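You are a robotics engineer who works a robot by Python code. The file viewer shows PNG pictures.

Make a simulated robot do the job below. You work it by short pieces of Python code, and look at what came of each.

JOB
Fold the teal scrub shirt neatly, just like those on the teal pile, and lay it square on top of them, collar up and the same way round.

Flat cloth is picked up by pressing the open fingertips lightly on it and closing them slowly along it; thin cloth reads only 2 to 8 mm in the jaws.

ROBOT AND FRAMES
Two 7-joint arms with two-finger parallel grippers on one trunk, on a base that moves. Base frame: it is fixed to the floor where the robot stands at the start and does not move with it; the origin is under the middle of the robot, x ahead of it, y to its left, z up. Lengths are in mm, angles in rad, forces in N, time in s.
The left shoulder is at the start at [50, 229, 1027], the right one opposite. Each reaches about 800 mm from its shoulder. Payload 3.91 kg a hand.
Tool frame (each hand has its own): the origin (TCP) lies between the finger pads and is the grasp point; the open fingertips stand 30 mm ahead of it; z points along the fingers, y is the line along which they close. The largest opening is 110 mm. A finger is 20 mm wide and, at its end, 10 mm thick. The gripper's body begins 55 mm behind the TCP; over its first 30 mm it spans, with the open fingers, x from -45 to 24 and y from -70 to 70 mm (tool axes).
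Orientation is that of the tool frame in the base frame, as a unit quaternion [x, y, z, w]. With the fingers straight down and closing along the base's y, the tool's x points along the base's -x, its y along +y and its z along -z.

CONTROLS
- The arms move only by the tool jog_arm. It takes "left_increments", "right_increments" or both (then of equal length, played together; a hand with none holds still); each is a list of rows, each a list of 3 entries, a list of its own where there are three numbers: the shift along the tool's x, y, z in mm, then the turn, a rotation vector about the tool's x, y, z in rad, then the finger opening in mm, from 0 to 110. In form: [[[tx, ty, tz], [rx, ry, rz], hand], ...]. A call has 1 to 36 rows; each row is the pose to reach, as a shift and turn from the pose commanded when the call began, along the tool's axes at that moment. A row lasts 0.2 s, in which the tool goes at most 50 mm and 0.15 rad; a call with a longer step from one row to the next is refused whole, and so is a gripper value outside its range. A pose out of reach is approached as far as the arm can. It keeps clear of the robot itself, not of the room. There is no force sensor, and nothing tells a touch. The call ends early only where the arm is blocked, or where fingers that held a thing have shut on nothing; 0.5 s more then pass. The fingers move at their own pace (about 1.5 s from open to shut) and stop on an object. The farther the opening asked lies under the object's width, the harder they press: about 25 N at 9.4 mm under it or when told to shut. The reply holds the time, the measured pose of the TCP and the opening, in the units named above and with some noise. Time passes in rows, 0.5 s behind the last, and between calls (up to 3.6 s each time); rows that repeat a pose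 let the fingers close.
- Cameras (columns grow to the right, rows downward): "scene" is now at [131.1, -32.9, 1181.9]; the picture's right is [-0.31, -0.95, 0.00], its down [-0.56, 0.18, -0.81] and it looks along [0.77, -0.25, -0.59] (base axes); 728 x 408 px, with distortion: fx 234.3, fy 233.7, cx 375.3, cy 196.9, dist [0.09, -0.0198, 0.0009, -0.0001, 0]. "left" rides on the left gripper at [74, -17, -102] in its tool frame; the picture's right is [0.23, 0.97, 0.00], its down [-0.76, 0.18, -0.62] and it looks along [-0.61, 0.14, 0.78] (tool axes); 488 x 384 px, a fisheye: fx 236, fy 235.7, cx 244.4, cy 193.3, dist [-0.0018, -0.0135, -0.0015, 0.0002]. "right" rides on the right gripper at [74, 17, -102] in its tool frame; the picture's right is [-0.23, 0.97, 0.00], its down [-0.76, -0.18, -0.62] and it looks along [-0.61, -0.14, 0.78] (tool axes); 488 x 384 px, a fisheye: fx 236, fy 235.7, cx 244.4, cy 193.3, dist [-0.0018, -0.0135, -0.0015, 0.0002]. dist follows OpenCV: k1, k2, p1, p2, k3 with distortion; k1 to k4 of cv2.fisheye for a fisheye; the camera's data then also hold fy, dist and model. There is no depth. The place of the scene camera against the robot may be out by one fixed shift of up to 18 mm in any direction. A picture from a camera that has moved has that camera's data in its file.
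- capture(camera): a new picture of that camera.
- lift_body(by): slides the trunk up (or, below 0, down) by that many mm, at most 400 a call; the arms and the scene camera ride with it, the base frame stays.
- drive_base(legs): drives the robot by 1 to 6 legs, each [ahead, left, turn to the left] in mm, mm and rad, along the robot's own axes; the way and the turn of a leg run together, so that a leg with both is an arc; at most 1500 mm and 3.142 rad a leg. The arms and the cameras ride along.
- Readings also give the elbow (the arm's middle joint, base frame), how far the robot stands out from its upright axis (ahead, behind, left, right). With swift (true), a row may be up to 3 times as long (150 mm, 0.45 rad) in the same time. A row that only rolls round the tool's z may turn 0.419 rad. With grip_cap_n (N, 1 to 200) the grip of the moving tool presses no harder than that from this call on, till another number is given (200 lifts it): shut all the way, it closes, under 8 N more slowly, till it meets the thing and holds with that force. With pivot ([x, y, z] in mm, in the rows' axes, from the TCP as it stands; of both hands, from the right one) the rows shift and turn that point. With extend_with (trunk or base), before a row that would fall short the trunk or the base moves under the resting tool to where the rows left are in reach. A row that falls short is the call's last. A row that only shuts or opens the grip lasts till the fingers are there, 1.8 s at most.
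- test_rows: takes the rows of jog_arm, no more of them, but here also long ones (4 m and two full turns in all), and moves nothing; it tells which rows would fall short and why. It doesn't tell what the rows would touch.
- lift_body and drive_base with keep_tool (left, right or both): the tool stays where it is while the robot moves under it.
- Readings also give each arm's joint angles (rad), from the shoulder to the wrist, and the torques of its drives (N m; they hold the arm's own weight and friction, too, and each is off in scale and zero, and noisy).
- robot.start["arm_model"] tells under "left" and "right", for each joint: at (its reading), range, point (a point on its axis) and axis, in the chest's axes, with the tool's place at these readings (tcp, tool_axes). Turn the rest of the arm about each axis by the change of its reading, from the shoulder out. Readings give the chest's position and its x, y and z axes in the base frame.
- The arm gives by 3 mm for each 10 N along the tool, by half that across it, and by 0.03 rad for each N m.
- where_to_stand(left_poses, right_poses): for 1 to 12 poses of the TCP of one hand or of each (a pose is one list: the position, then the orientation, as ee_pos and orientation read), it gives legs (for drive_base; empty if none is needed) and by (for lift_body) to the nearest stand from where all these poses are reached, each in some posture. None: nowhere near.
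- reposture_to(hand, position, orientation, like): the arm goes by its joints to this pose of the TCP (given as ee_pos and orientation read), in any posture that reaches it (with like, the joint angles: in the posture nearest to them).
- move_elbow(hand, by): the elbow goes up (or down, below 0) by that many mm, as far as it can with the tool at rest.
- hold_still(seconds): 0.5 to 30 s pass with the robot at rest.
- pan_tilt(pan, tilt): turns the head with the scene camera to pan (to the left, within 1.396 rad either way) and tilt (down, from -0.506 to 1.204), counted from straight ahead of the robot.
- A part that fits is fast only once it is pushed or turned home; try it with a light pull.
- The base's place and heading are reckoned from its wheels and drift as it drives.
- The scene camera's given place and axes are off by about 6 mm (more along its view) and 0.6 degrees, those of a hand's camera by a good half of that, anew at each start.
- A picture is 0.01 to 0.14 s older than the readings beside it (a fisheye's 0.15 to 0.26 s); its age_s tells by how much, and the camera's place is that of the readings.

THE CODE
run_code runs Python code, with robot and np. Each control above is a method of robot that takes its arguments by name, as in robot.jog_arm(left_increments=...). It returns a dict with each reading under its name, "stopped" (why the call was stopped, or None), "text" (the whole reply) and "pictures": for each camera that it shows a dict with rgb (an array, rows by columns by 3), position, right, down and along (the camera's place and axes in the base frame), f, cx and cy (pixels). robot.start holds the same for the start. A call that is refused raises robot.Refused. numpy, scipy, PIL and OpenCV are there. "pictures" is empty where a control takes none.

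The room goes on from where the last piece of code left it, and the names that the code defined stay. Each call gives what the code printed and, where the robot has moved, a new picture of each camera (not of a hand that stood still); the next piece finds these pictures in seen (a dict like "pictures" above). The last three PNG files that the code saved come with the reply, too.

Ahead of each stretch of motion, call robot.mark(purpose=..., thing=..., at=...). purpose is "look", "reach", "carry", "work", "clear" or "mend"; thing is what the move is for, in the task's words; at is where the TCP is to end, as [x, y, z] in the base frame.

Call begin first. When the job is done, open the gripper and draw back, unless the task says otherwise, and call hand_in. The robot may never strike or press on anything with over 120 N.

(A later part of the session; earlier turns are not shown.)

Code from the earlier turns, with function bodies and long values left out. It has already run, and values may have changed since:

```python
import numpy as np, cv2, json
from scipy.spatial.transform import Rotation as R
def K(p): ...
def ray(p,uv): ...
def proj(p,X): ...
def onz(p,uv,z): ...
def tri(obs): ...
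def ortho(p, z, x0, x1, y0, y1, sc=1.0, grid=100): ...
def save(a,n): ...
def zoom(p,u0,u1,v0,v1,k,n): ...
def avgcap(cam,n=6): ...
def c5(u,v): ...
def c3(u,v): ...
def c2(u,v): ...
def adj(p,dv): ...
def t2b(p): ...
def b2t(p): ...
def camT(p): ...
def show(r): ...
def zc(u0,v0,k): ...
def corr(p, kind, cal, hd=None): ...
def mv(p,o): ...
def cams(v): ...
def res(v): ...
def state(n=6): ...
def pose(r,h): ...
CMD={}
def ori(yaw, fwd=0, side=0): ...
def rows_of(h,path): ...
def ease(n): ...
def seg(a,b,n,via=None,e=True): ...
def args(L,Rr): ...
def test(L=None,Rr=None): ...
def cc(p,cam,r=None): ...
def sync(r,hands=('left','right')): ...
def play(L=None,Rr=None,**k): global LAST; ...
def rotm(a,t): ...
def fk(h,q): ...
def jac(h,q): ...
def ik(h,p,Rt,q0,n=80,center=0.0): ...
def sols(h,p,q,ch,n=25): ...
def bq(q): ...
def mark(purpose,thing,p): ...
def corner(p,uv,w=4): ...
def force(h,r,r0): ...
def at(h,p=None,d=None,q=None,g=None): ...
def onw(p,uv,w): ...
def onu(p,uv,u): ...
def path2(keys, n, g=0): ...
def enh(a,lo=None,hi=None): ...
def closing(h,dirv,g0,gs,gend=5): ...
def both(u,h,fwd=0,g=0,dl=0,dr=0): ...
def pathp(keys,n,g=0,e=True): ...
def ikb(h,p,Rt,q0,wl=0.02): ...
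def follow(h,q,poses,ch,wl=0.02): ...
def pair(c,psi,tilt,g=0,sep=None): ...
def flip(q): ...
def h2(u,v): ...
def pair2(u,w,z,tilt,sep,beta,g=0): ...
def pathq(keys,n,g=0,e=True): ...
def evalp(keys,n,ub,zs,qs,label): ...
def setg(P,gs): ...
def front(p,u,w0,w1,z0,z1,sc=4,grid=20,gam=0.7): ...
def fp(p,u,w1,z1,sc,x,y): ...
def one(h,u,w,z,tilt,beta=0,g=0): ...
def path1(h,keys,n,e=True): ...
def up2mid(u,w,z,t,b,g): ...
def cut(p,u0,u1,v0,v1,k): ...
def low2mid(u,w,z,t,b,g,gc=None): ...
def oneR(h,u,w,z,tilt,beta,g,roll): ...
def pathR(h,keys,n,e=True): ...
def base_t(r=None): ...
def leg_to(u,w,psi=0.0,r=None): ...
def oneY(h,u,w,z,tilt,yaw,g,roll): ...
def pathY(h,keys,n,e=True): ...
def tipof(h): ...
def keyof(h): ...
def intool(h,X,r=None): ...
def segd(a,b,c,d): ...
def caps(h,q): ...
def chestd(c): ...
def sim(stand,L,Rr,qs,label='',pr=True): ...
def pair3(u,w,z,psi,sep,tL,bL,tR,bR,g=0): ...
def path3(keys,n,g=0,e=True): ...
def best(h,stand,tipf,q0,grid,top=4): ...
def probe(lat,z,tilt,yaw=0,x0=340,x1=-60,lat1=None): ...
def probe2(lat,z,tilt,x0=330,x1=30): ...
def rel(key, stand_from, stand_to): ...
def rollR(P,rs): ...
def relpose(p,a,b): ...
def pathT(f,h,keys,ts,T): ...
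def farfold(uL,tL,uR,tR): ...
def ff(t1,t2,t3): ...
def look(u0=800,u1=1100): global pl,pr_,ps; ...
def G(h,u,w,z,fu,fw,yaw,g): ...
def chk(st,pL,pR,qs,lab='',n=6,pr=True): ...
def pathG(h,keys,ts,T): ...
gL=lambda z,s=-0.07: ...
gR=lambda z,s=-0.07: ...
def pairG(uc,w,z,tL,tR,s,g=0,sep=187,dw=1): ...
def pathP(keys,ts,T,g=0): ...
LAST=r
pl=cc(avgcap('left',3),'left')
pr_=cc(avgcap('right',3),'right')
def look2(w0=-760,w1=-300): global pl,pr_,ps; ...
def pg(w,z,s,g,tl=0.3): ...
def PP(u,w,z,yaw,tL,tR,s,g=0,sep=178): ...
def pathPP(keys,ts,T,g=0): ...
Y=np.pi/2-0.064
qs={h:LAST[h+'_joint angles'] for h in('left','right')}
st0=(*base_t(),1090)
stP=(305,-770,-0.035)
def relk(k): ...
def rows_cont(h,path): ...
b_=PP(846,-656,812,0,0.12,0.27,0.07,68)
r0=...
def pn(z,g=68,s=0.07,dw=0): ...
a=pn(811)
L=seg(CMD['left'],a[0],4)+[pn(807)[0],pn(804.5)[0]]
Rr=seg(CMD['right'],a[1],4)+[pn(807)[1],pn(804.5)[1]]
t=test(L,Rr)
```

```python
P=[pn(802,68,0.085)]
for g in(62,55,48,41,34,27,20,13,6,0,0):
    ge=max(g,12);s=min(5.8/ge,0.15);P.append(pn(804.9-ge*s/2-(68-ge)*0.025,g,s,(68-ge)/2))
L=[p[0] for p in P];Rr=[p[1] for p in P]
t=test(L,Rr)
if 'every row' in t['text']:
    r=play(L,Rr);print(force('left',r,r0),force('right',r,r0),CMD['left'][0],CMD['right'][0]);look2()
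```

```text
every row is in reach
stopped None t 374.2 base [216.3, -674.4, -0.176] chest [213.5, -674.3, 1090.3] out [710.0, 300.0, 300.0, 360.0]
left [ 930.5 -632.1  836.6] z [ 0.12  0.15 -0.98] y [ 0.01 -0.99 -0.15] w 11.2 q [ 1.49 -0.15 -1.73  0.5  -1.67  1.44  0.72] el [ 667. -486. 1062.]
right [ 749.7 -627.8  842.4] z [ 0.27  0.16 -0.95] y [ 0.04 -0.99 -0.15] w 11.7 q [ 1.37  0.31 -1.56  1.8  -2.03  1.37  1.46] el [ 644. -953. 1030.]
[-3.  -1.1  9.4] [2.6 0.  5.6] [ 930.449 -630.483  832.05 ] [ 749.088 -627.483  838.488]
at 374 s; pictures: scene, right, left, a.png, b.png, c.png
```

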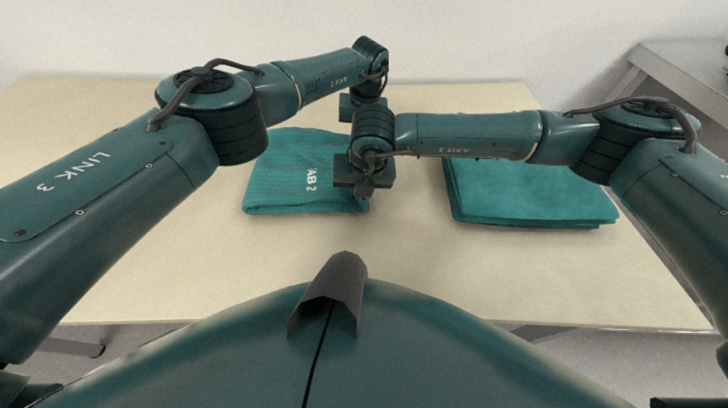

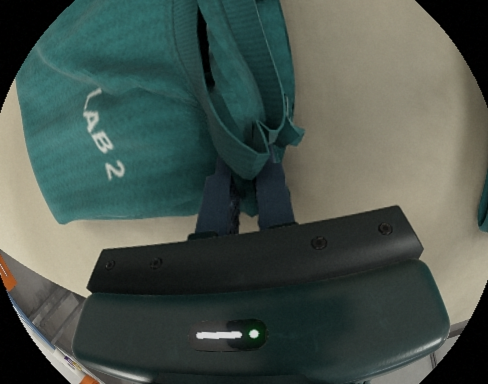

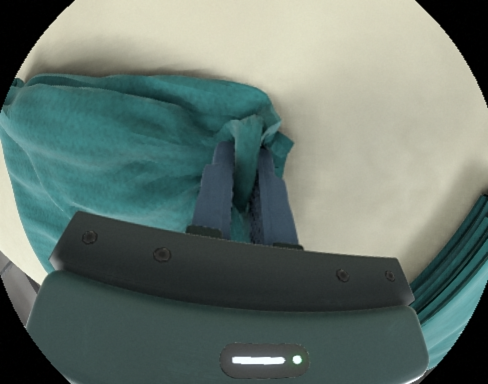

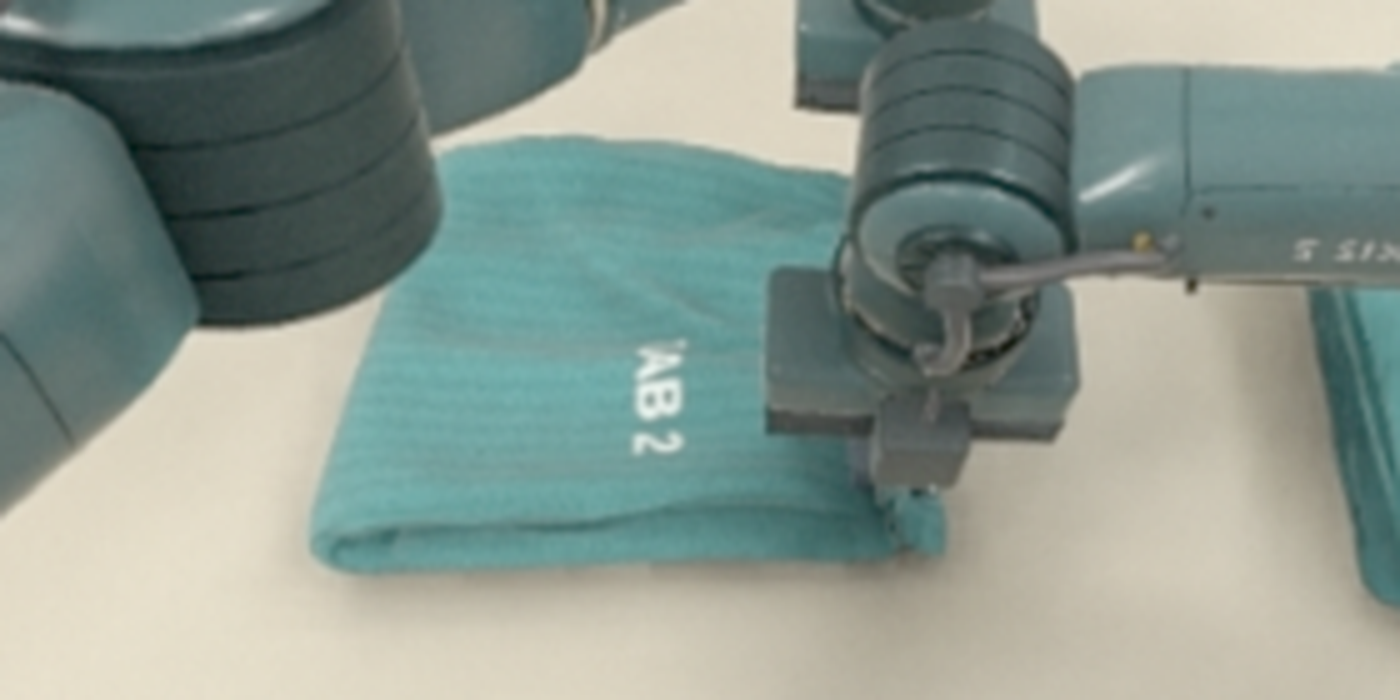

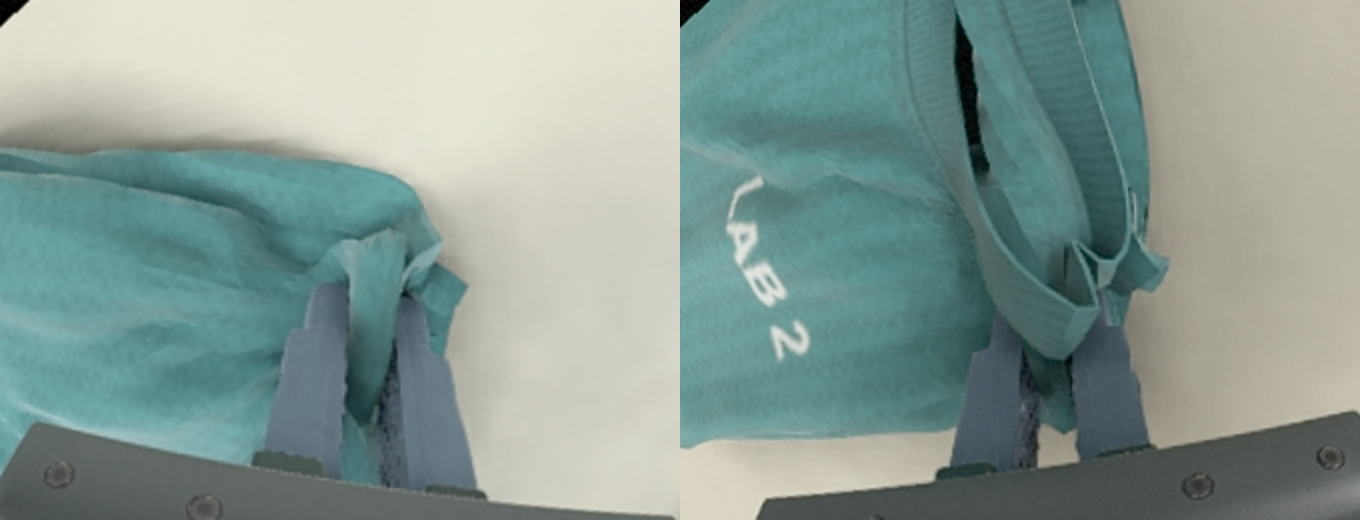

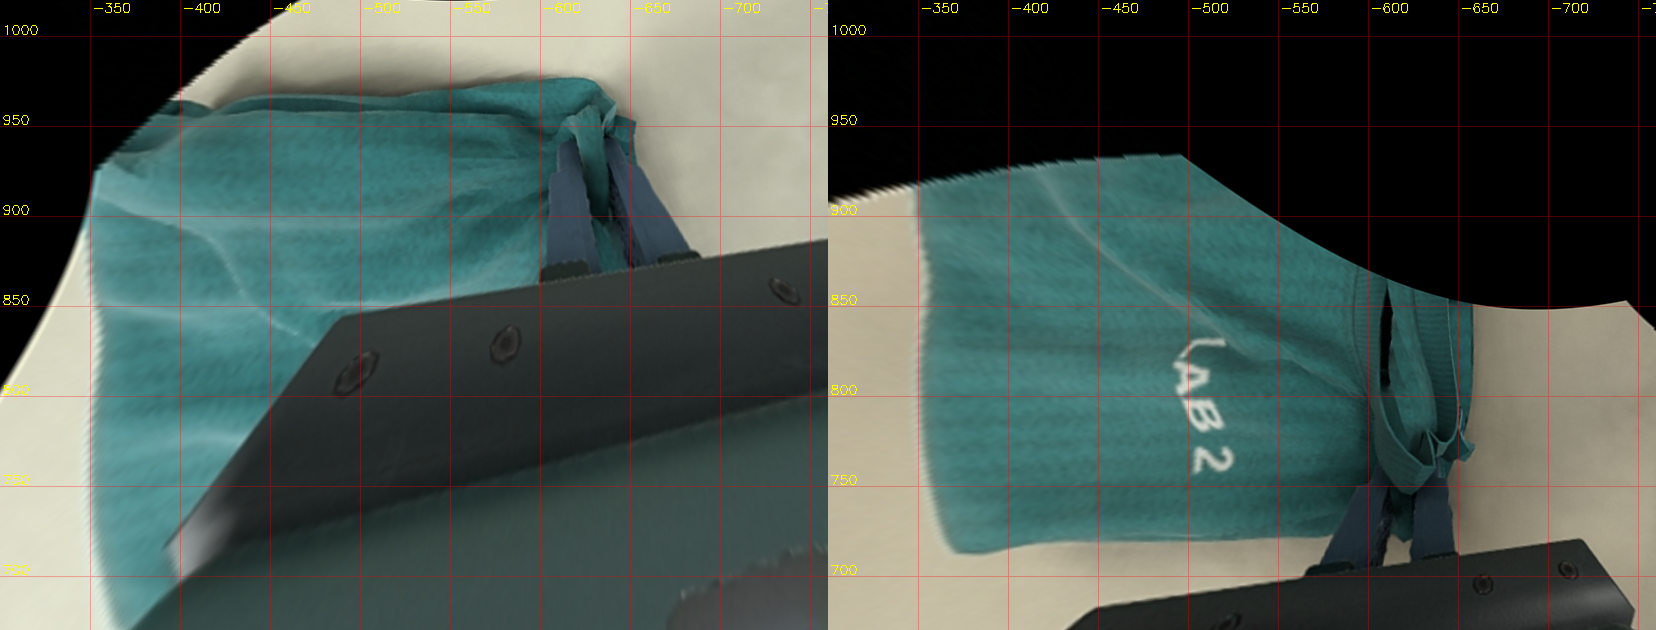

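```python
print(tipof('left'),tipof('right'))
def PP(u,w,z,yaw,tL,tR,s,g=0,sep=177):
    Rz=R.from_euler('z',yaw-0.017);d=Rz.apply([sep/2,0,0])
    return G('left',u+d[0],w+d[1],z,tL,s,yaw,g),G('right',u-d[0],w-d[1],z,tR,s,yaw,g)
k1=[(845.5,-624.5,802.6,0,0.12,0.27,0.15),(845,-621,835,0,0.14,0.28,0.12),(840,-605,915,0.02,0.17,0.29,0.06),(825,-590,1020,0.1,0.2,0.3,0.0)]
L,Rr=pathPP(k1,[0,0.18,0.55,1],ease(13))
qs={h:LAST[h+'_joint angles'] for h in('left','right')};o=sim(st0,L,Rr,qs);t=test(L,Rr)
if 'every row' in t['text']:
    mark('carry','folded teal scrub shirt: onto the teal pile',[908,-890,902])
    r=play(L,Rr)
    ps=cc(avgcap('scene',4),'scene');save(cut(ps,180,500,40,240,4),'a.png')
```

```text
[ 934.  -626.   802.6] [ 757.  -623.   802.6]
 err 0 mg (np.float64(0.29), 'l', 2, 0) q4min 0.58 arms 32 chest 130 zmin 866 [2.0, 0.2, -1.8, 1.0, -1.3, 1.5, 0.9] [2.1, 0.1, -1.7, 1.7, -1.3, 1.5, 1.4]
every row is in reach
stopped None t 377.4 base [216.3, -674.4, -0.176] chest [214.8, -674.1, 1090.3] out [670.0, 300.0, 340.0, 300.0]
left [ 907.1 -584.3 1049.1] z [ 0.2   0.02 -0.98] y [ 0.1  -0.99  0.  ] w 10.2 q [ 1.84  0.2  -1.56  1.02 -1.54  1.65  0.95] el [ 665. -376. 1173.]
right [ 728.3 -598.3 1055.7] z [ 0.29  0.04 -0.96] y [ 0.1  -1.   -0.01] w 10.7 q [ 1.83  0.13 -1.37  1.67 -1.59  1.72  1.41] el [ 650. -897. 1173.]
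at 378 s; pictures: scene, right, left, a.png
```

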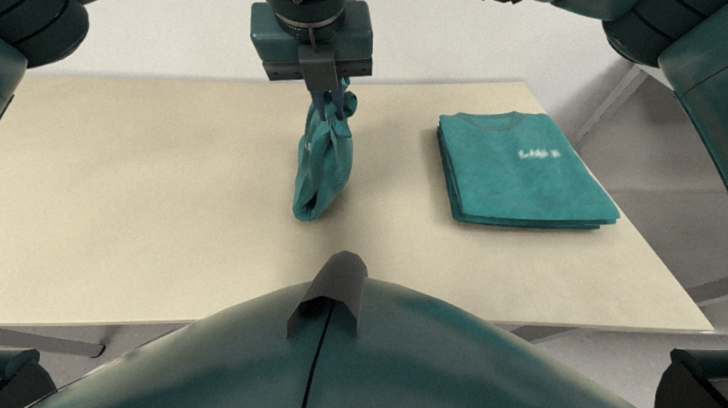

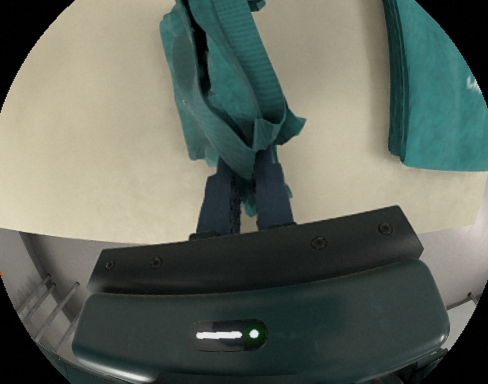

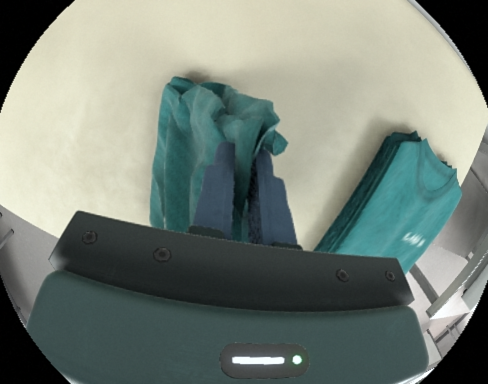

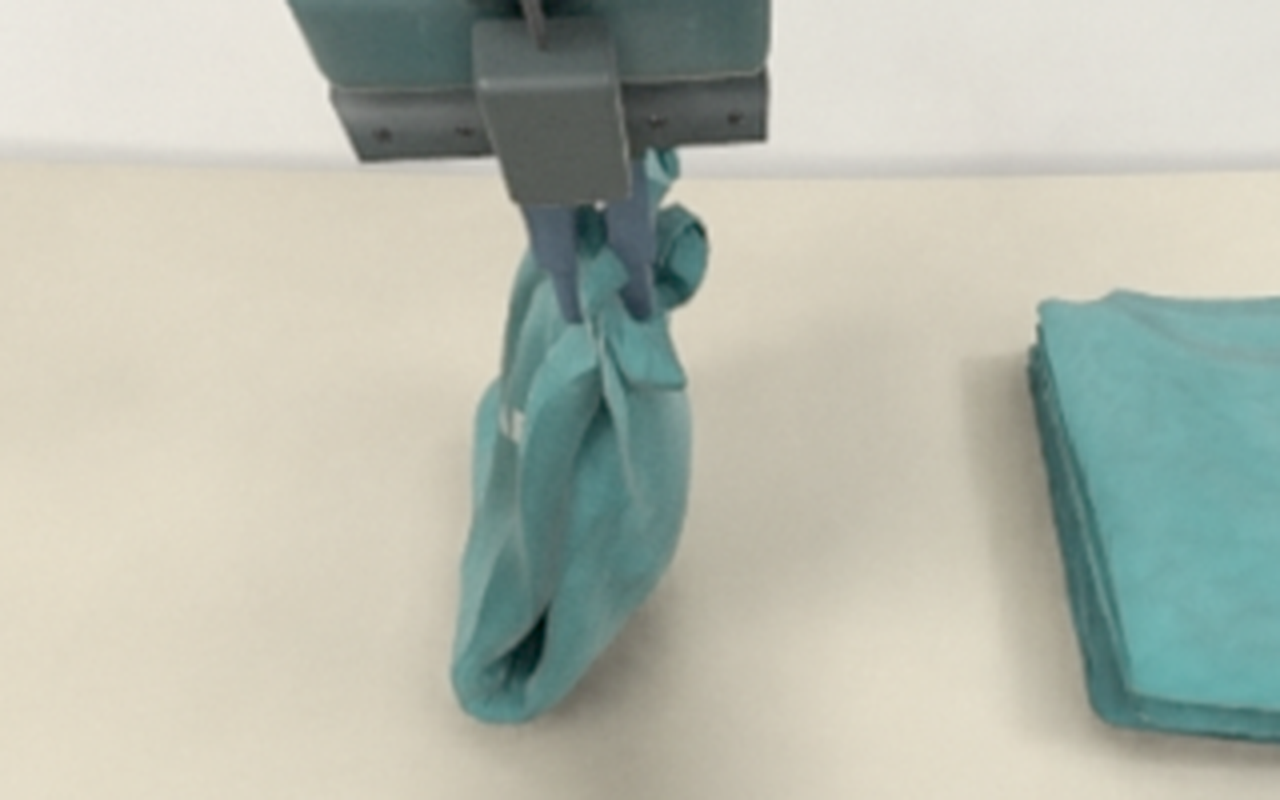

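```python
Y=np.pi/2-0.064
kH=(620,-962,1098,Y,-0.05,0.08,-0.08);e=relk(kH);print(e)
kk=[k1[-1],(800,-605,1075,0.22,0.19,0.29,0),(745,-660,1100,0.65,0.14,0.25,-0.02),(670,-750,1102,1.2,0.04,0.15,-0.06),e]
L,Rr=pathPP(kk,[0,0.17,0.43,0.74,1],ease(22))
qs={h:LAST[h+'_joint angles'] for h in('left','right')};o=sim(st0,L,Rr,qs);t=test(L,Rr)
if 'every row' in t['text']:
    r=play(L,Rr)
    ps=cc(avgcap('scene',4),'scene');save(cv2.resize(ps['rgb'],None,fx=2,fy=2,interpolation=cv2.INTER_CUBIC),'a.png');print(leg_to(*stP))
```

```text
(np.float64(627.2412999923397), np.float64(-826.8075377360014), 1098, 1.5107963267948965, -0.05, 0.08, -0.08)
 err 0 mg (np.float64(0.2), 'r', 6, 21) q4min 1.01 arms 32 chest 58 zmin 1035 [2.7, -0.1, -2.0, 1.6, -0.4, 1.3, 2.7] [2.6, 1.2, -1.9, 2.1, -0.9, 1.8, -0.6]
every row is in reach
stopped None t 382.6 base [216.3, -674.4, -0.176] chest [214.6, -674.2, 1089.1] out [380.0, 300.0, 300.0, 570.0]
left [ 631.6 -737.4 1126.7] z [ 0.08 -0.05 -1.  ] y [ 1.   -0.06  0.08] w 9.8 q [ 2.4   0.02 -1.69  1.55 -0.82  1.46  3.01] el [ 579. -429. 1316.]
right [ 618.8 -917.5 1134.6] z [ 0.08  0.08 -0.99] y [ 0.99 -0.06  0.08] w 9.8 q [ 2.06  1.15 -1.26  2.06 -1.02  2.   -0.46] el [  466. -1147.  1162.]
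[-2.0533790987446534, -134.0717635761554, -0.0040000000000000036]
at 383 s; pictures: scene, right, left, a.png
```

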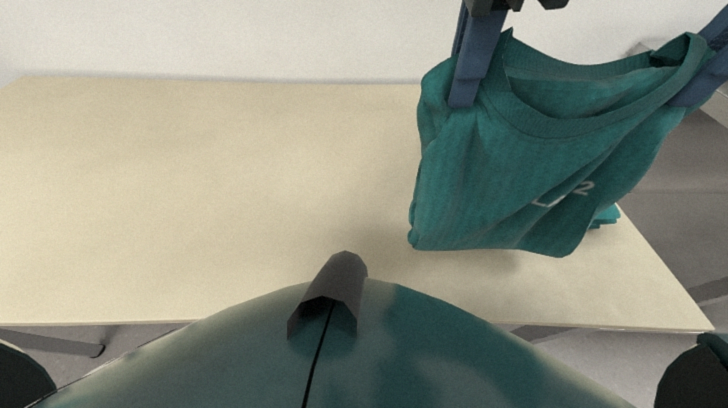

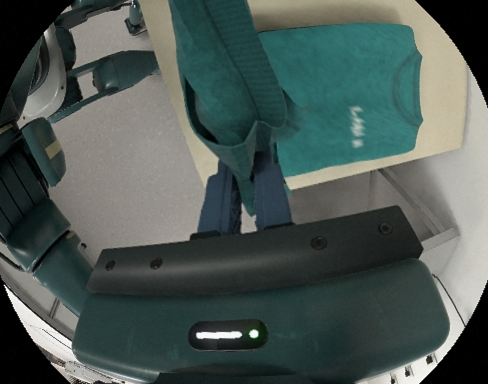

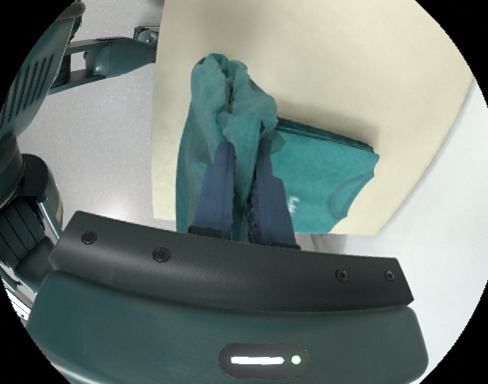

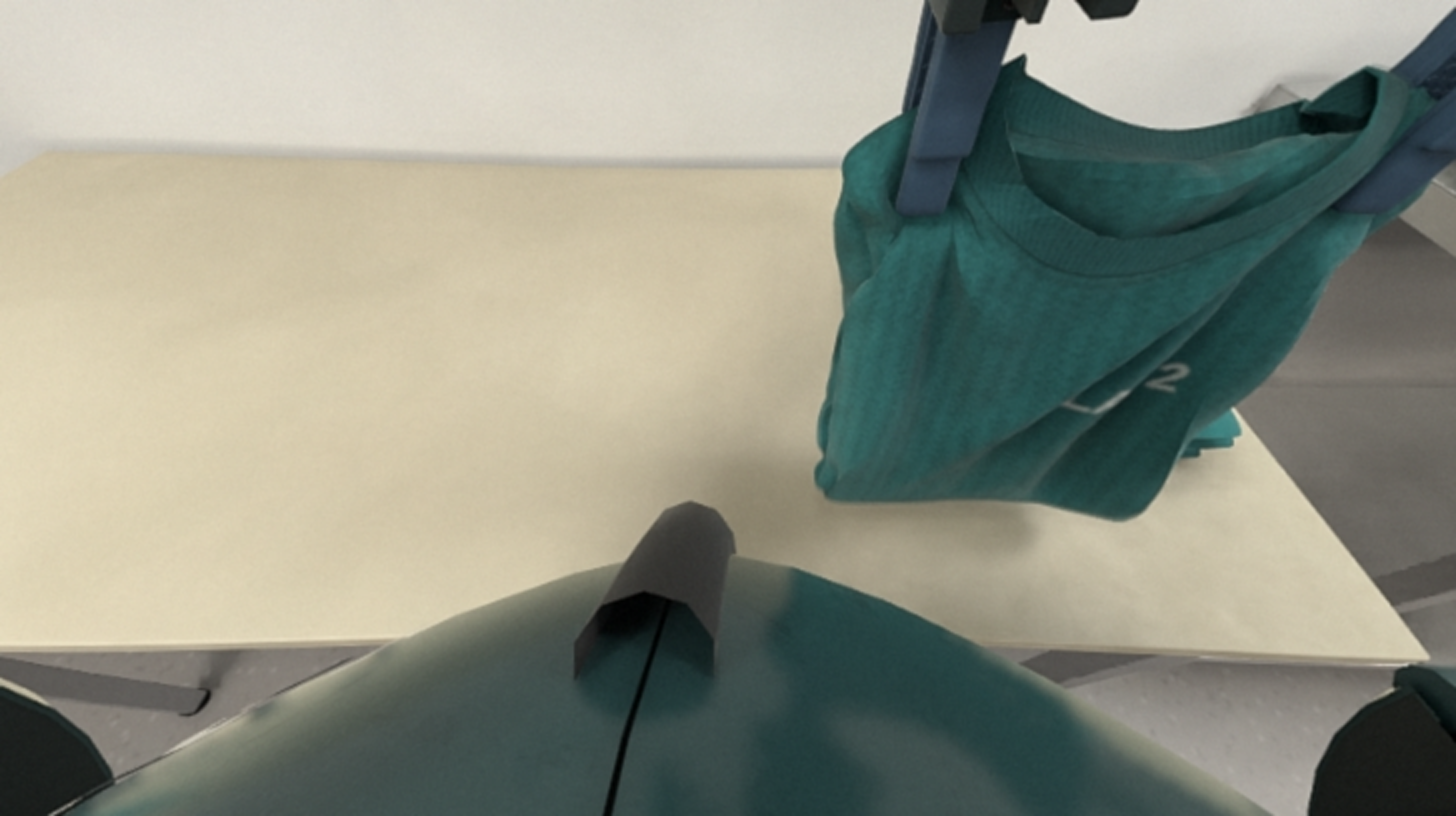

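```python
pl=cc(avgcap('left',6),'left');pr_=cc(avgcap('right',6),'right');plE,prE,psE=pl,pr_,ps
save(np.hstack([ortho(pl,850,600,1060,-1160,-760,1.9,50),ortho(pr_,857,600,1060,-1160,-760,1.9,50)]),'b.png')
print(pl['position'],pr_['position'])
save(np.hstack([ortho(pl,90,100,800,-1250,-200,1.0,100)[:,:],]),'c.png')
save(front(ps,615,-1000,-660,790,1160,3,20),'a.png')
```

```text
[ 610.001 -658.975 1222.753] [ 629.065 -853.431 1242.4  ]
at 384 s; pictures: b.png, c.png, a.png
```

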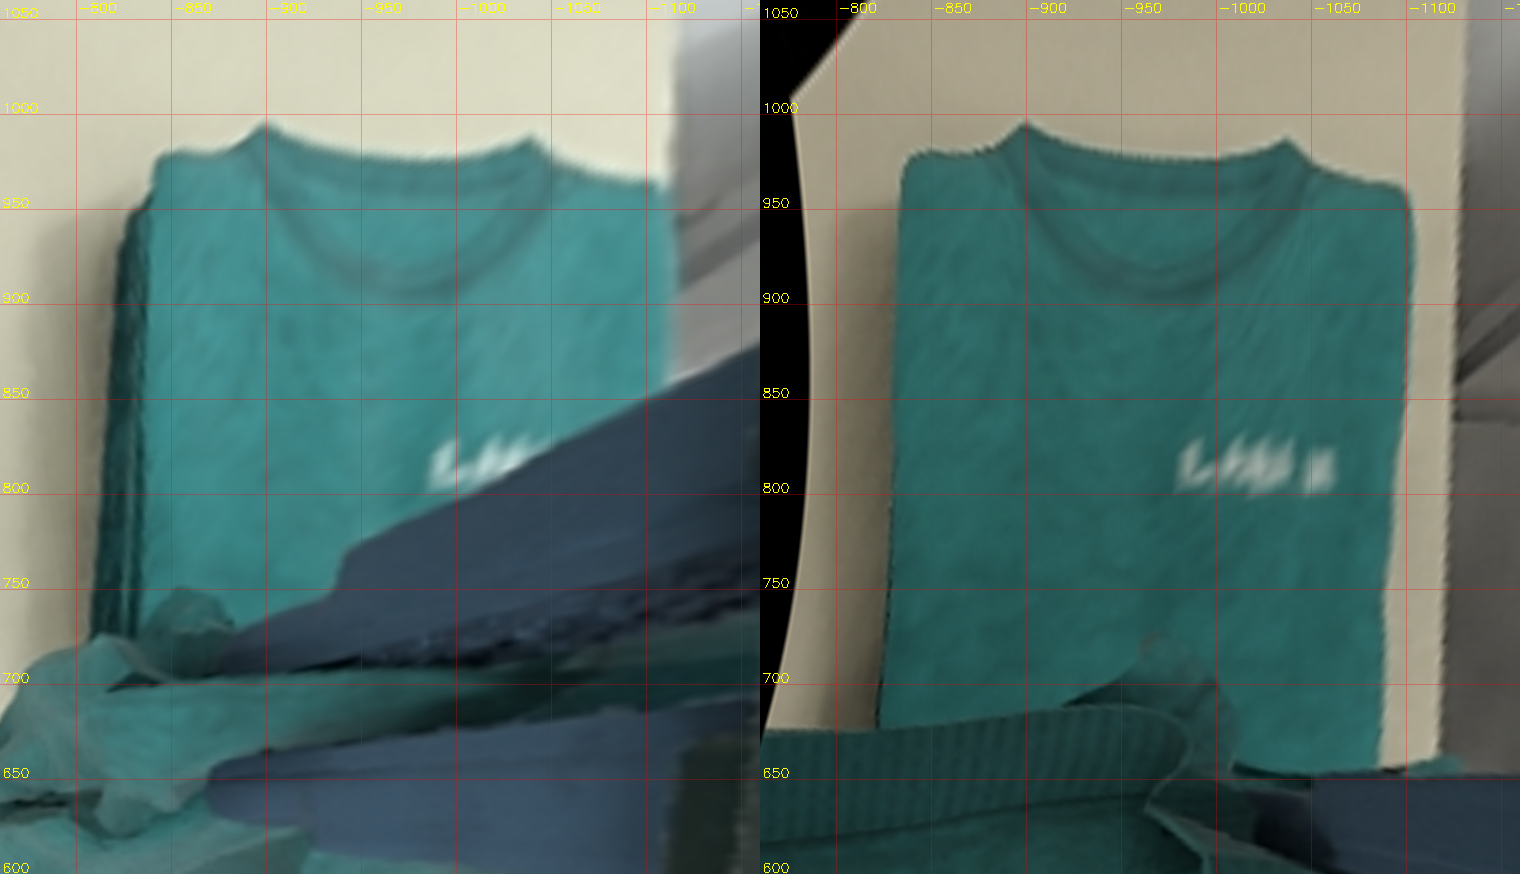

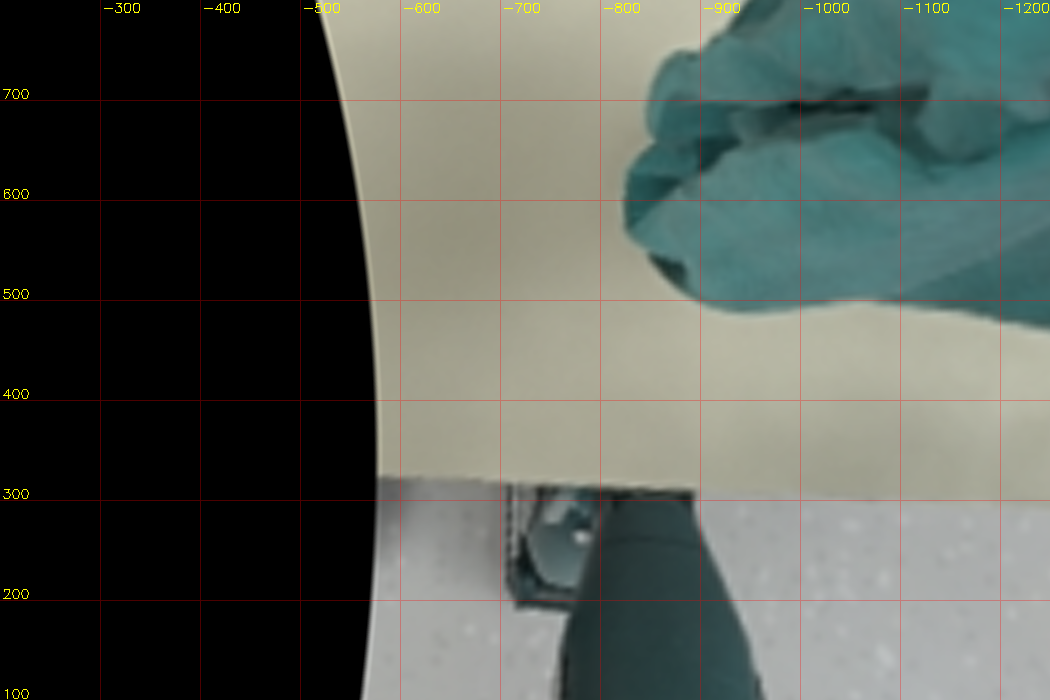

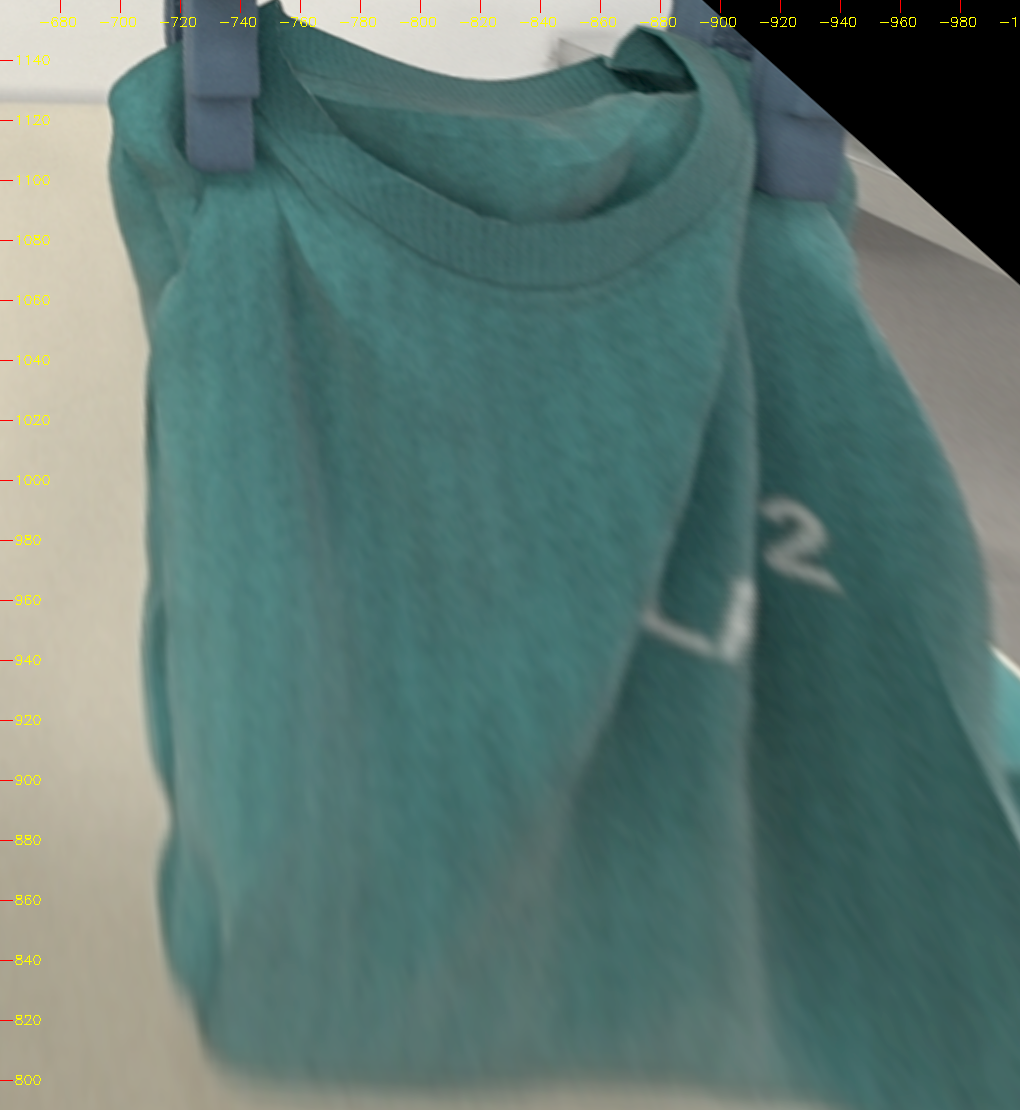

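```python
for z in(835,850): print(z,onz(psE,[[408,238],[415,250],[570,257],[580,240]],z).round())
print(onz(plE,[[212,55],[192,75],[245,65]],850).round())
r=robot.drive_base(legs=[leg_to(*stP)]);LAST=r;sync(r);show(r);print(base_t(),tipof('left'),tipof('right'))
ps=cc(avgcap('scene',4),'scene');pl=cc(avgcap('left',4),'left');pr_=cc(avgcap('right',4),'right')
save(cv2.resize(ps['rgb'],None,fx=2,fy=2,interpolation=cv2.INTER_CUBIC),'a.png')
save(np.hstack([ortho(pl,850,540,1060,-1160,-760,1.9,50),ortho(pr_,857,540,1060,-1160,-760,1.9,50)]),'b.png')
```

```text
835 [[  624.  -718.   835.]
 [  600.  -728.   835.]
 [  583.  -982.   835.]
 [  613. -1015.   835.]]
850 [[  616.  -716.   850.]
 [  593.  -725.   850.]
 [  577.  -970.   850.]
 [  606. -1002.   850.]]
[[ 599. -717.  850.]
 [ 572. -753.  850.]
 [ 652. -727.  850.]]
stopped None t 385.9 base [185.6, -804.3, -0.187] chest [188.4, -806.6, 1089.1] out [380.0, 300.0, 300.0, 570.0]
left [ 624.2 -874.1 1126.9] z [ 0.08 -0.06 -1.  ] y [ 0.99 -0.06  0.08] w 9.8 q [ 2.4   0.02 -1.69  1.55 -0.82  1.46  3.01] el [ 574. -565. 1316.]
right [  609.7 -1054.5  1134.3] z [ 0.08  0.08 -0.99] y [ 0.99 -0.07  0.08] w 9.8 q [ 2.06  1.15 -1.26  2.06 -1.01  2.   -0.46] el [  456. -1282.  1162.]
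(np.float64(299.86755734609284), np.float64(-769.0418051388933), -0.04200000000000001) [ 626.604 -875.762 1097.04 ] [  612.204 -1052.173  1097.197]
at 386 s; pictures: scene, right, left, a.png, b.png
```

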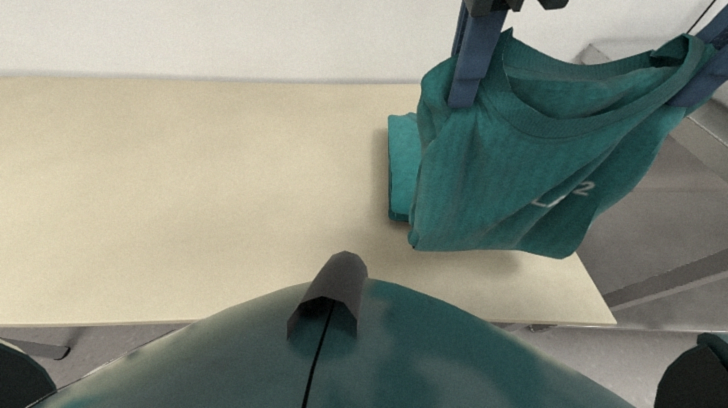

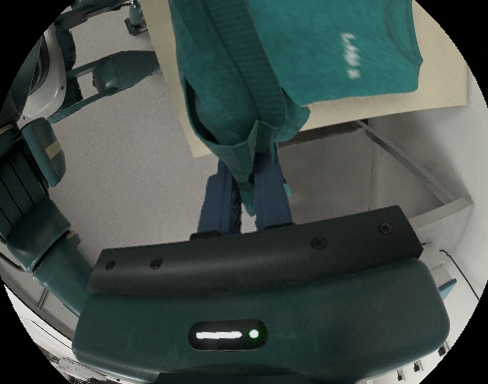

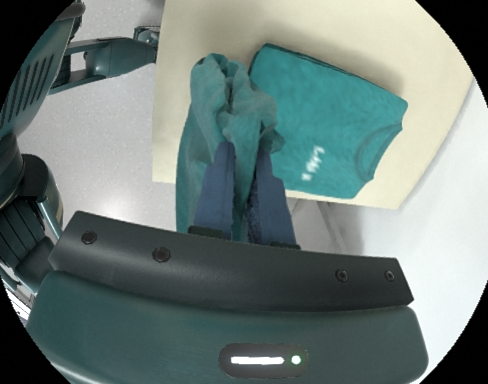

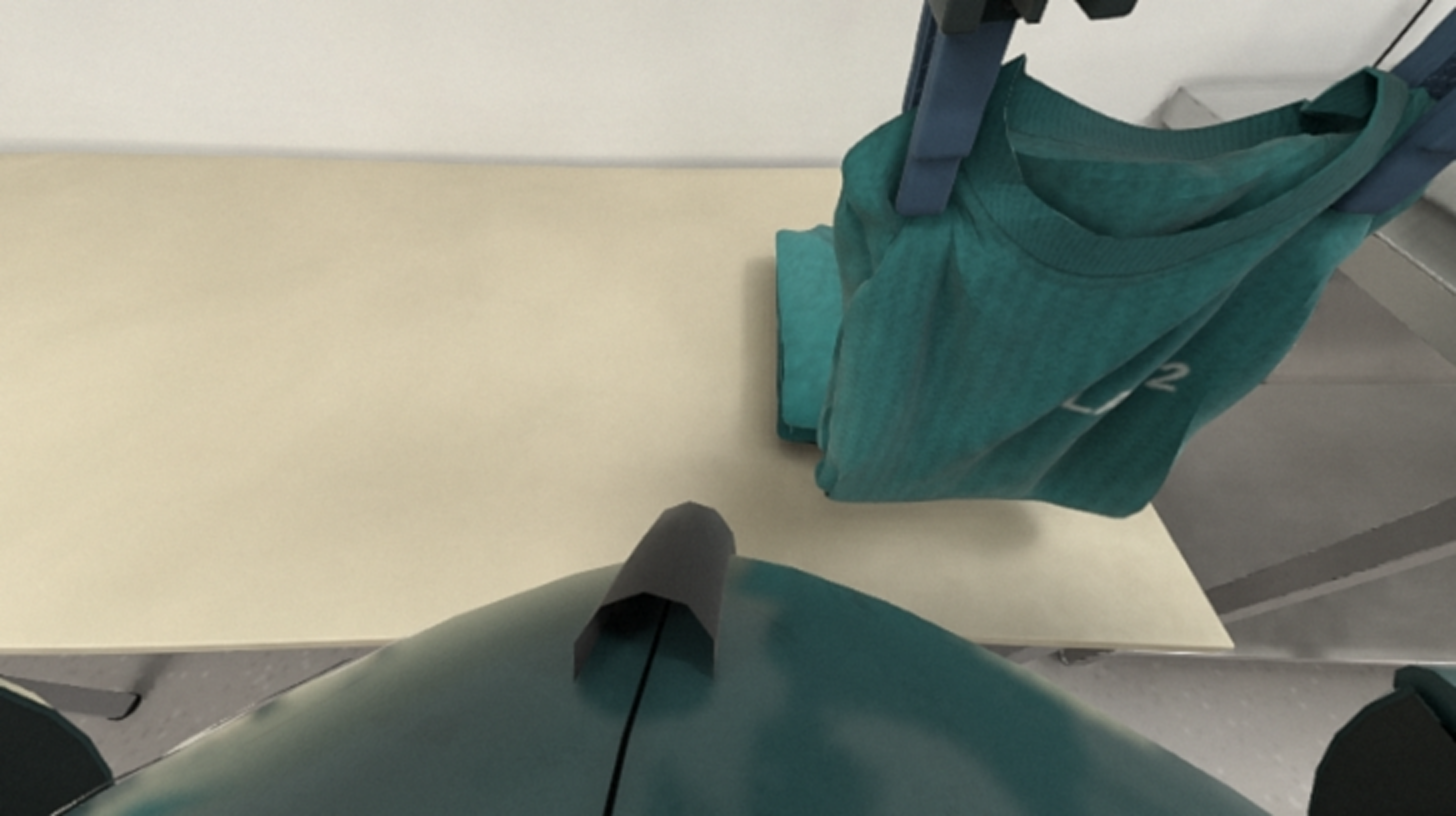

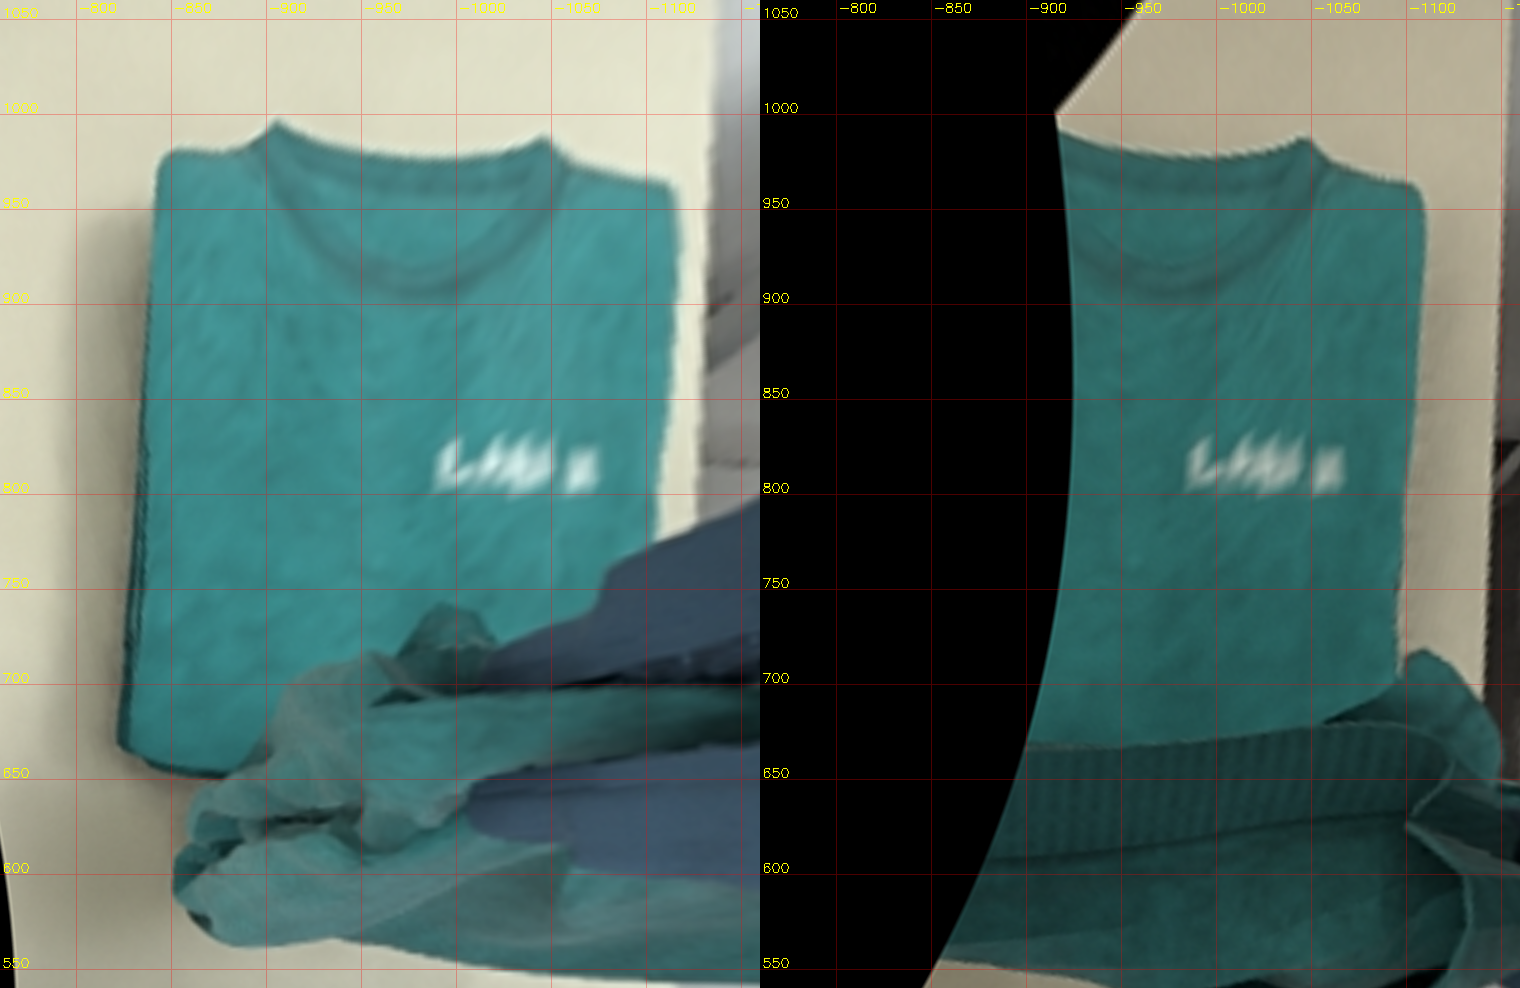

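```python
qs={h:LAST[h+'_joint angles'] for h in('left','right')};st1=(*base_t(),1089)
k0=(619.4,-964,1097.1,Y-0.001,-0.05,0.08,-0.08)
a=PP(*k0);print(np.linalg.norm(a[0][0]-CMD['left'][0]),np.linalg.norm(a[1][0]-CMD['right'][0]))
for tl,tr,tf in((0.12,0.27,0.42),(0.08,0.24,0.42),(0.05,0.2,0.35)):
    k2=[k0,(652,-951,1074,Y,-0.01,0.13,-0.1),(736,-950,1054,Y,tl*0.6,tr*0.8,-0.15),(809,-957,1005,Y,tl,tr,-0.22),(857,-966,932,Y,tl,tr,-0.3),(888,-973,888,Y,tl,tr,-tf+0.04),(914,-976,873,Y,tl,tr,-tf),(962,-979,878,Y,-0.05,0.1,-tf-0.1)]
    tb=[0,0.12,0.35,0.58,0.81,0.95,1.03,1.2]
    L,Rr=pathPP(k2,tb,np.r_[0.95*ease(22),1.0,1.03,1.1,1.15,1.2]);o=sim(st1,L,Rr,qs,str((tl,tr,tf)));t=test(L,Rr)
```

```text
0.146603779260498 0.11643936686499799
(0.12, 0.27, 0.42) err 0 mg (np.float64(0.04), 'l', 2, 24) q4min 0.46 arms 51 chest 62 zmin 905 [1.5, -0.3, -1.6, 0.5, -2.0, 1.2, 2.4] [1.6, 0.7, -1.7, 1.3, -1.7, 1.0, -0.9]
every row is in reach
(0.08, 0.24, 0.42) err 0 mg (np.float64(0.08), 'l', 2, 25) q4min 0.49 arms 51 chest 61 zmin 905 [1.5, -0.3, -1.6, 0.5, -2.0, 1.2, 2.4] [1.6, 0.7, -1.7, 1.3, -1.7, 1.0, -0.9]
every row is in reach
(0.05, 0.2, 0.35) err 3 mg (np.float64(0.0), 'l', 2, 24) q4min 0.26 arms 51 chest 62 zmin 912 [1.5, -0.4, -1.6, 0.3, -1.8, 1.2, 2.3] [1.6, 0.7, -1.7, 1.2, -1.7, 1.1, -1.0]
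every row is in reach
at 386 s; pictures: scene
```

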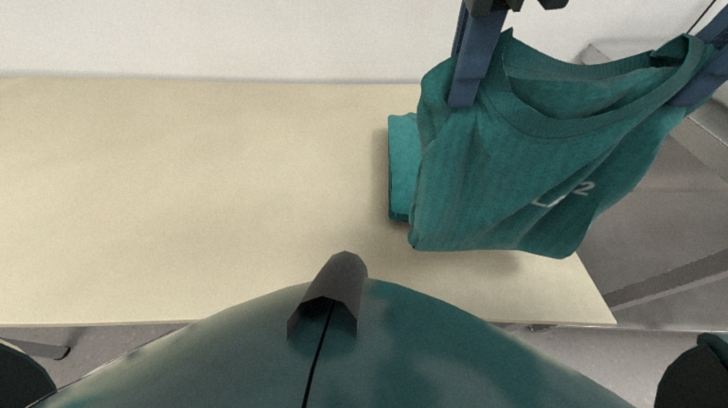

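```python
tl,tr,tf=0.1,0.27,0.42
k2=[k0,(652,-953,1076,Y,0.02,0.17,-0.1),(736,-952,1054,Y,0.08,0.25,-0.15),(809,-959,1005,Y,tl,tr,-0.22),(857,-967,932,Y,tl,tr,-0.3),(888,-973,888,Y,tl,tr,-tf+0.04),(914,-976,873,Y,tl,tr,-tf)]
tb=[0,0.12,0.35,0.58,0.81,0.95,1.03]
L,Rr=pathPP(k2,tb,0.76*ease(19));t=test(L,Rr)
def look3(z=870):
    global ps,pl,pr_
    ps=cc(avgcap('scene',5),'scene');pl=cc(avgcap('left',3),'left');pr_=cc(avgcap('right',3),'right')
    save(cut(ps,350,650,60,270,5),'a.png')
    save(np.hstack([ortho(ps,z,580,1040,-1160,-770,1.5,50),ortho(pl,z,580,1040,-1160,-770,1.5,50),ortho(pr_,z+7,580,1040,-1160,-770,1.5,50)]),'b.png')
if 'every row' in t['text']:
    r=play(L,Rr);look3(855)
```

```text
every row is in reach
stopped None t 390.5 base [185.5, -804.6, -0.187] chest [188.2, -806.7, 1088.9] out [590.0, 300.0, 300.0, 540.0]
left [ 844.4 -879.3  976.9] z [ 0.28  0.08 -0.96] y [ 0.96 -0.09  0.28] w 9.6 q [ 2.02 -0.24 -2.1   0.97 -1.14  1.3   2.62] el [ 630. -646. 1209.]
right [  829.8 -1060.7   983.1] z [ 0.29  0.24 -0.93] y [ 0.96 -0.13  0.26] w 9.6 q [ 1.62  0.99 -1.42  1.62 -1.5   1.38 -0.87] el [  521. -1257.  1102.]
at 391 s; pictures: scene, right, left, a.png, b.png
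```

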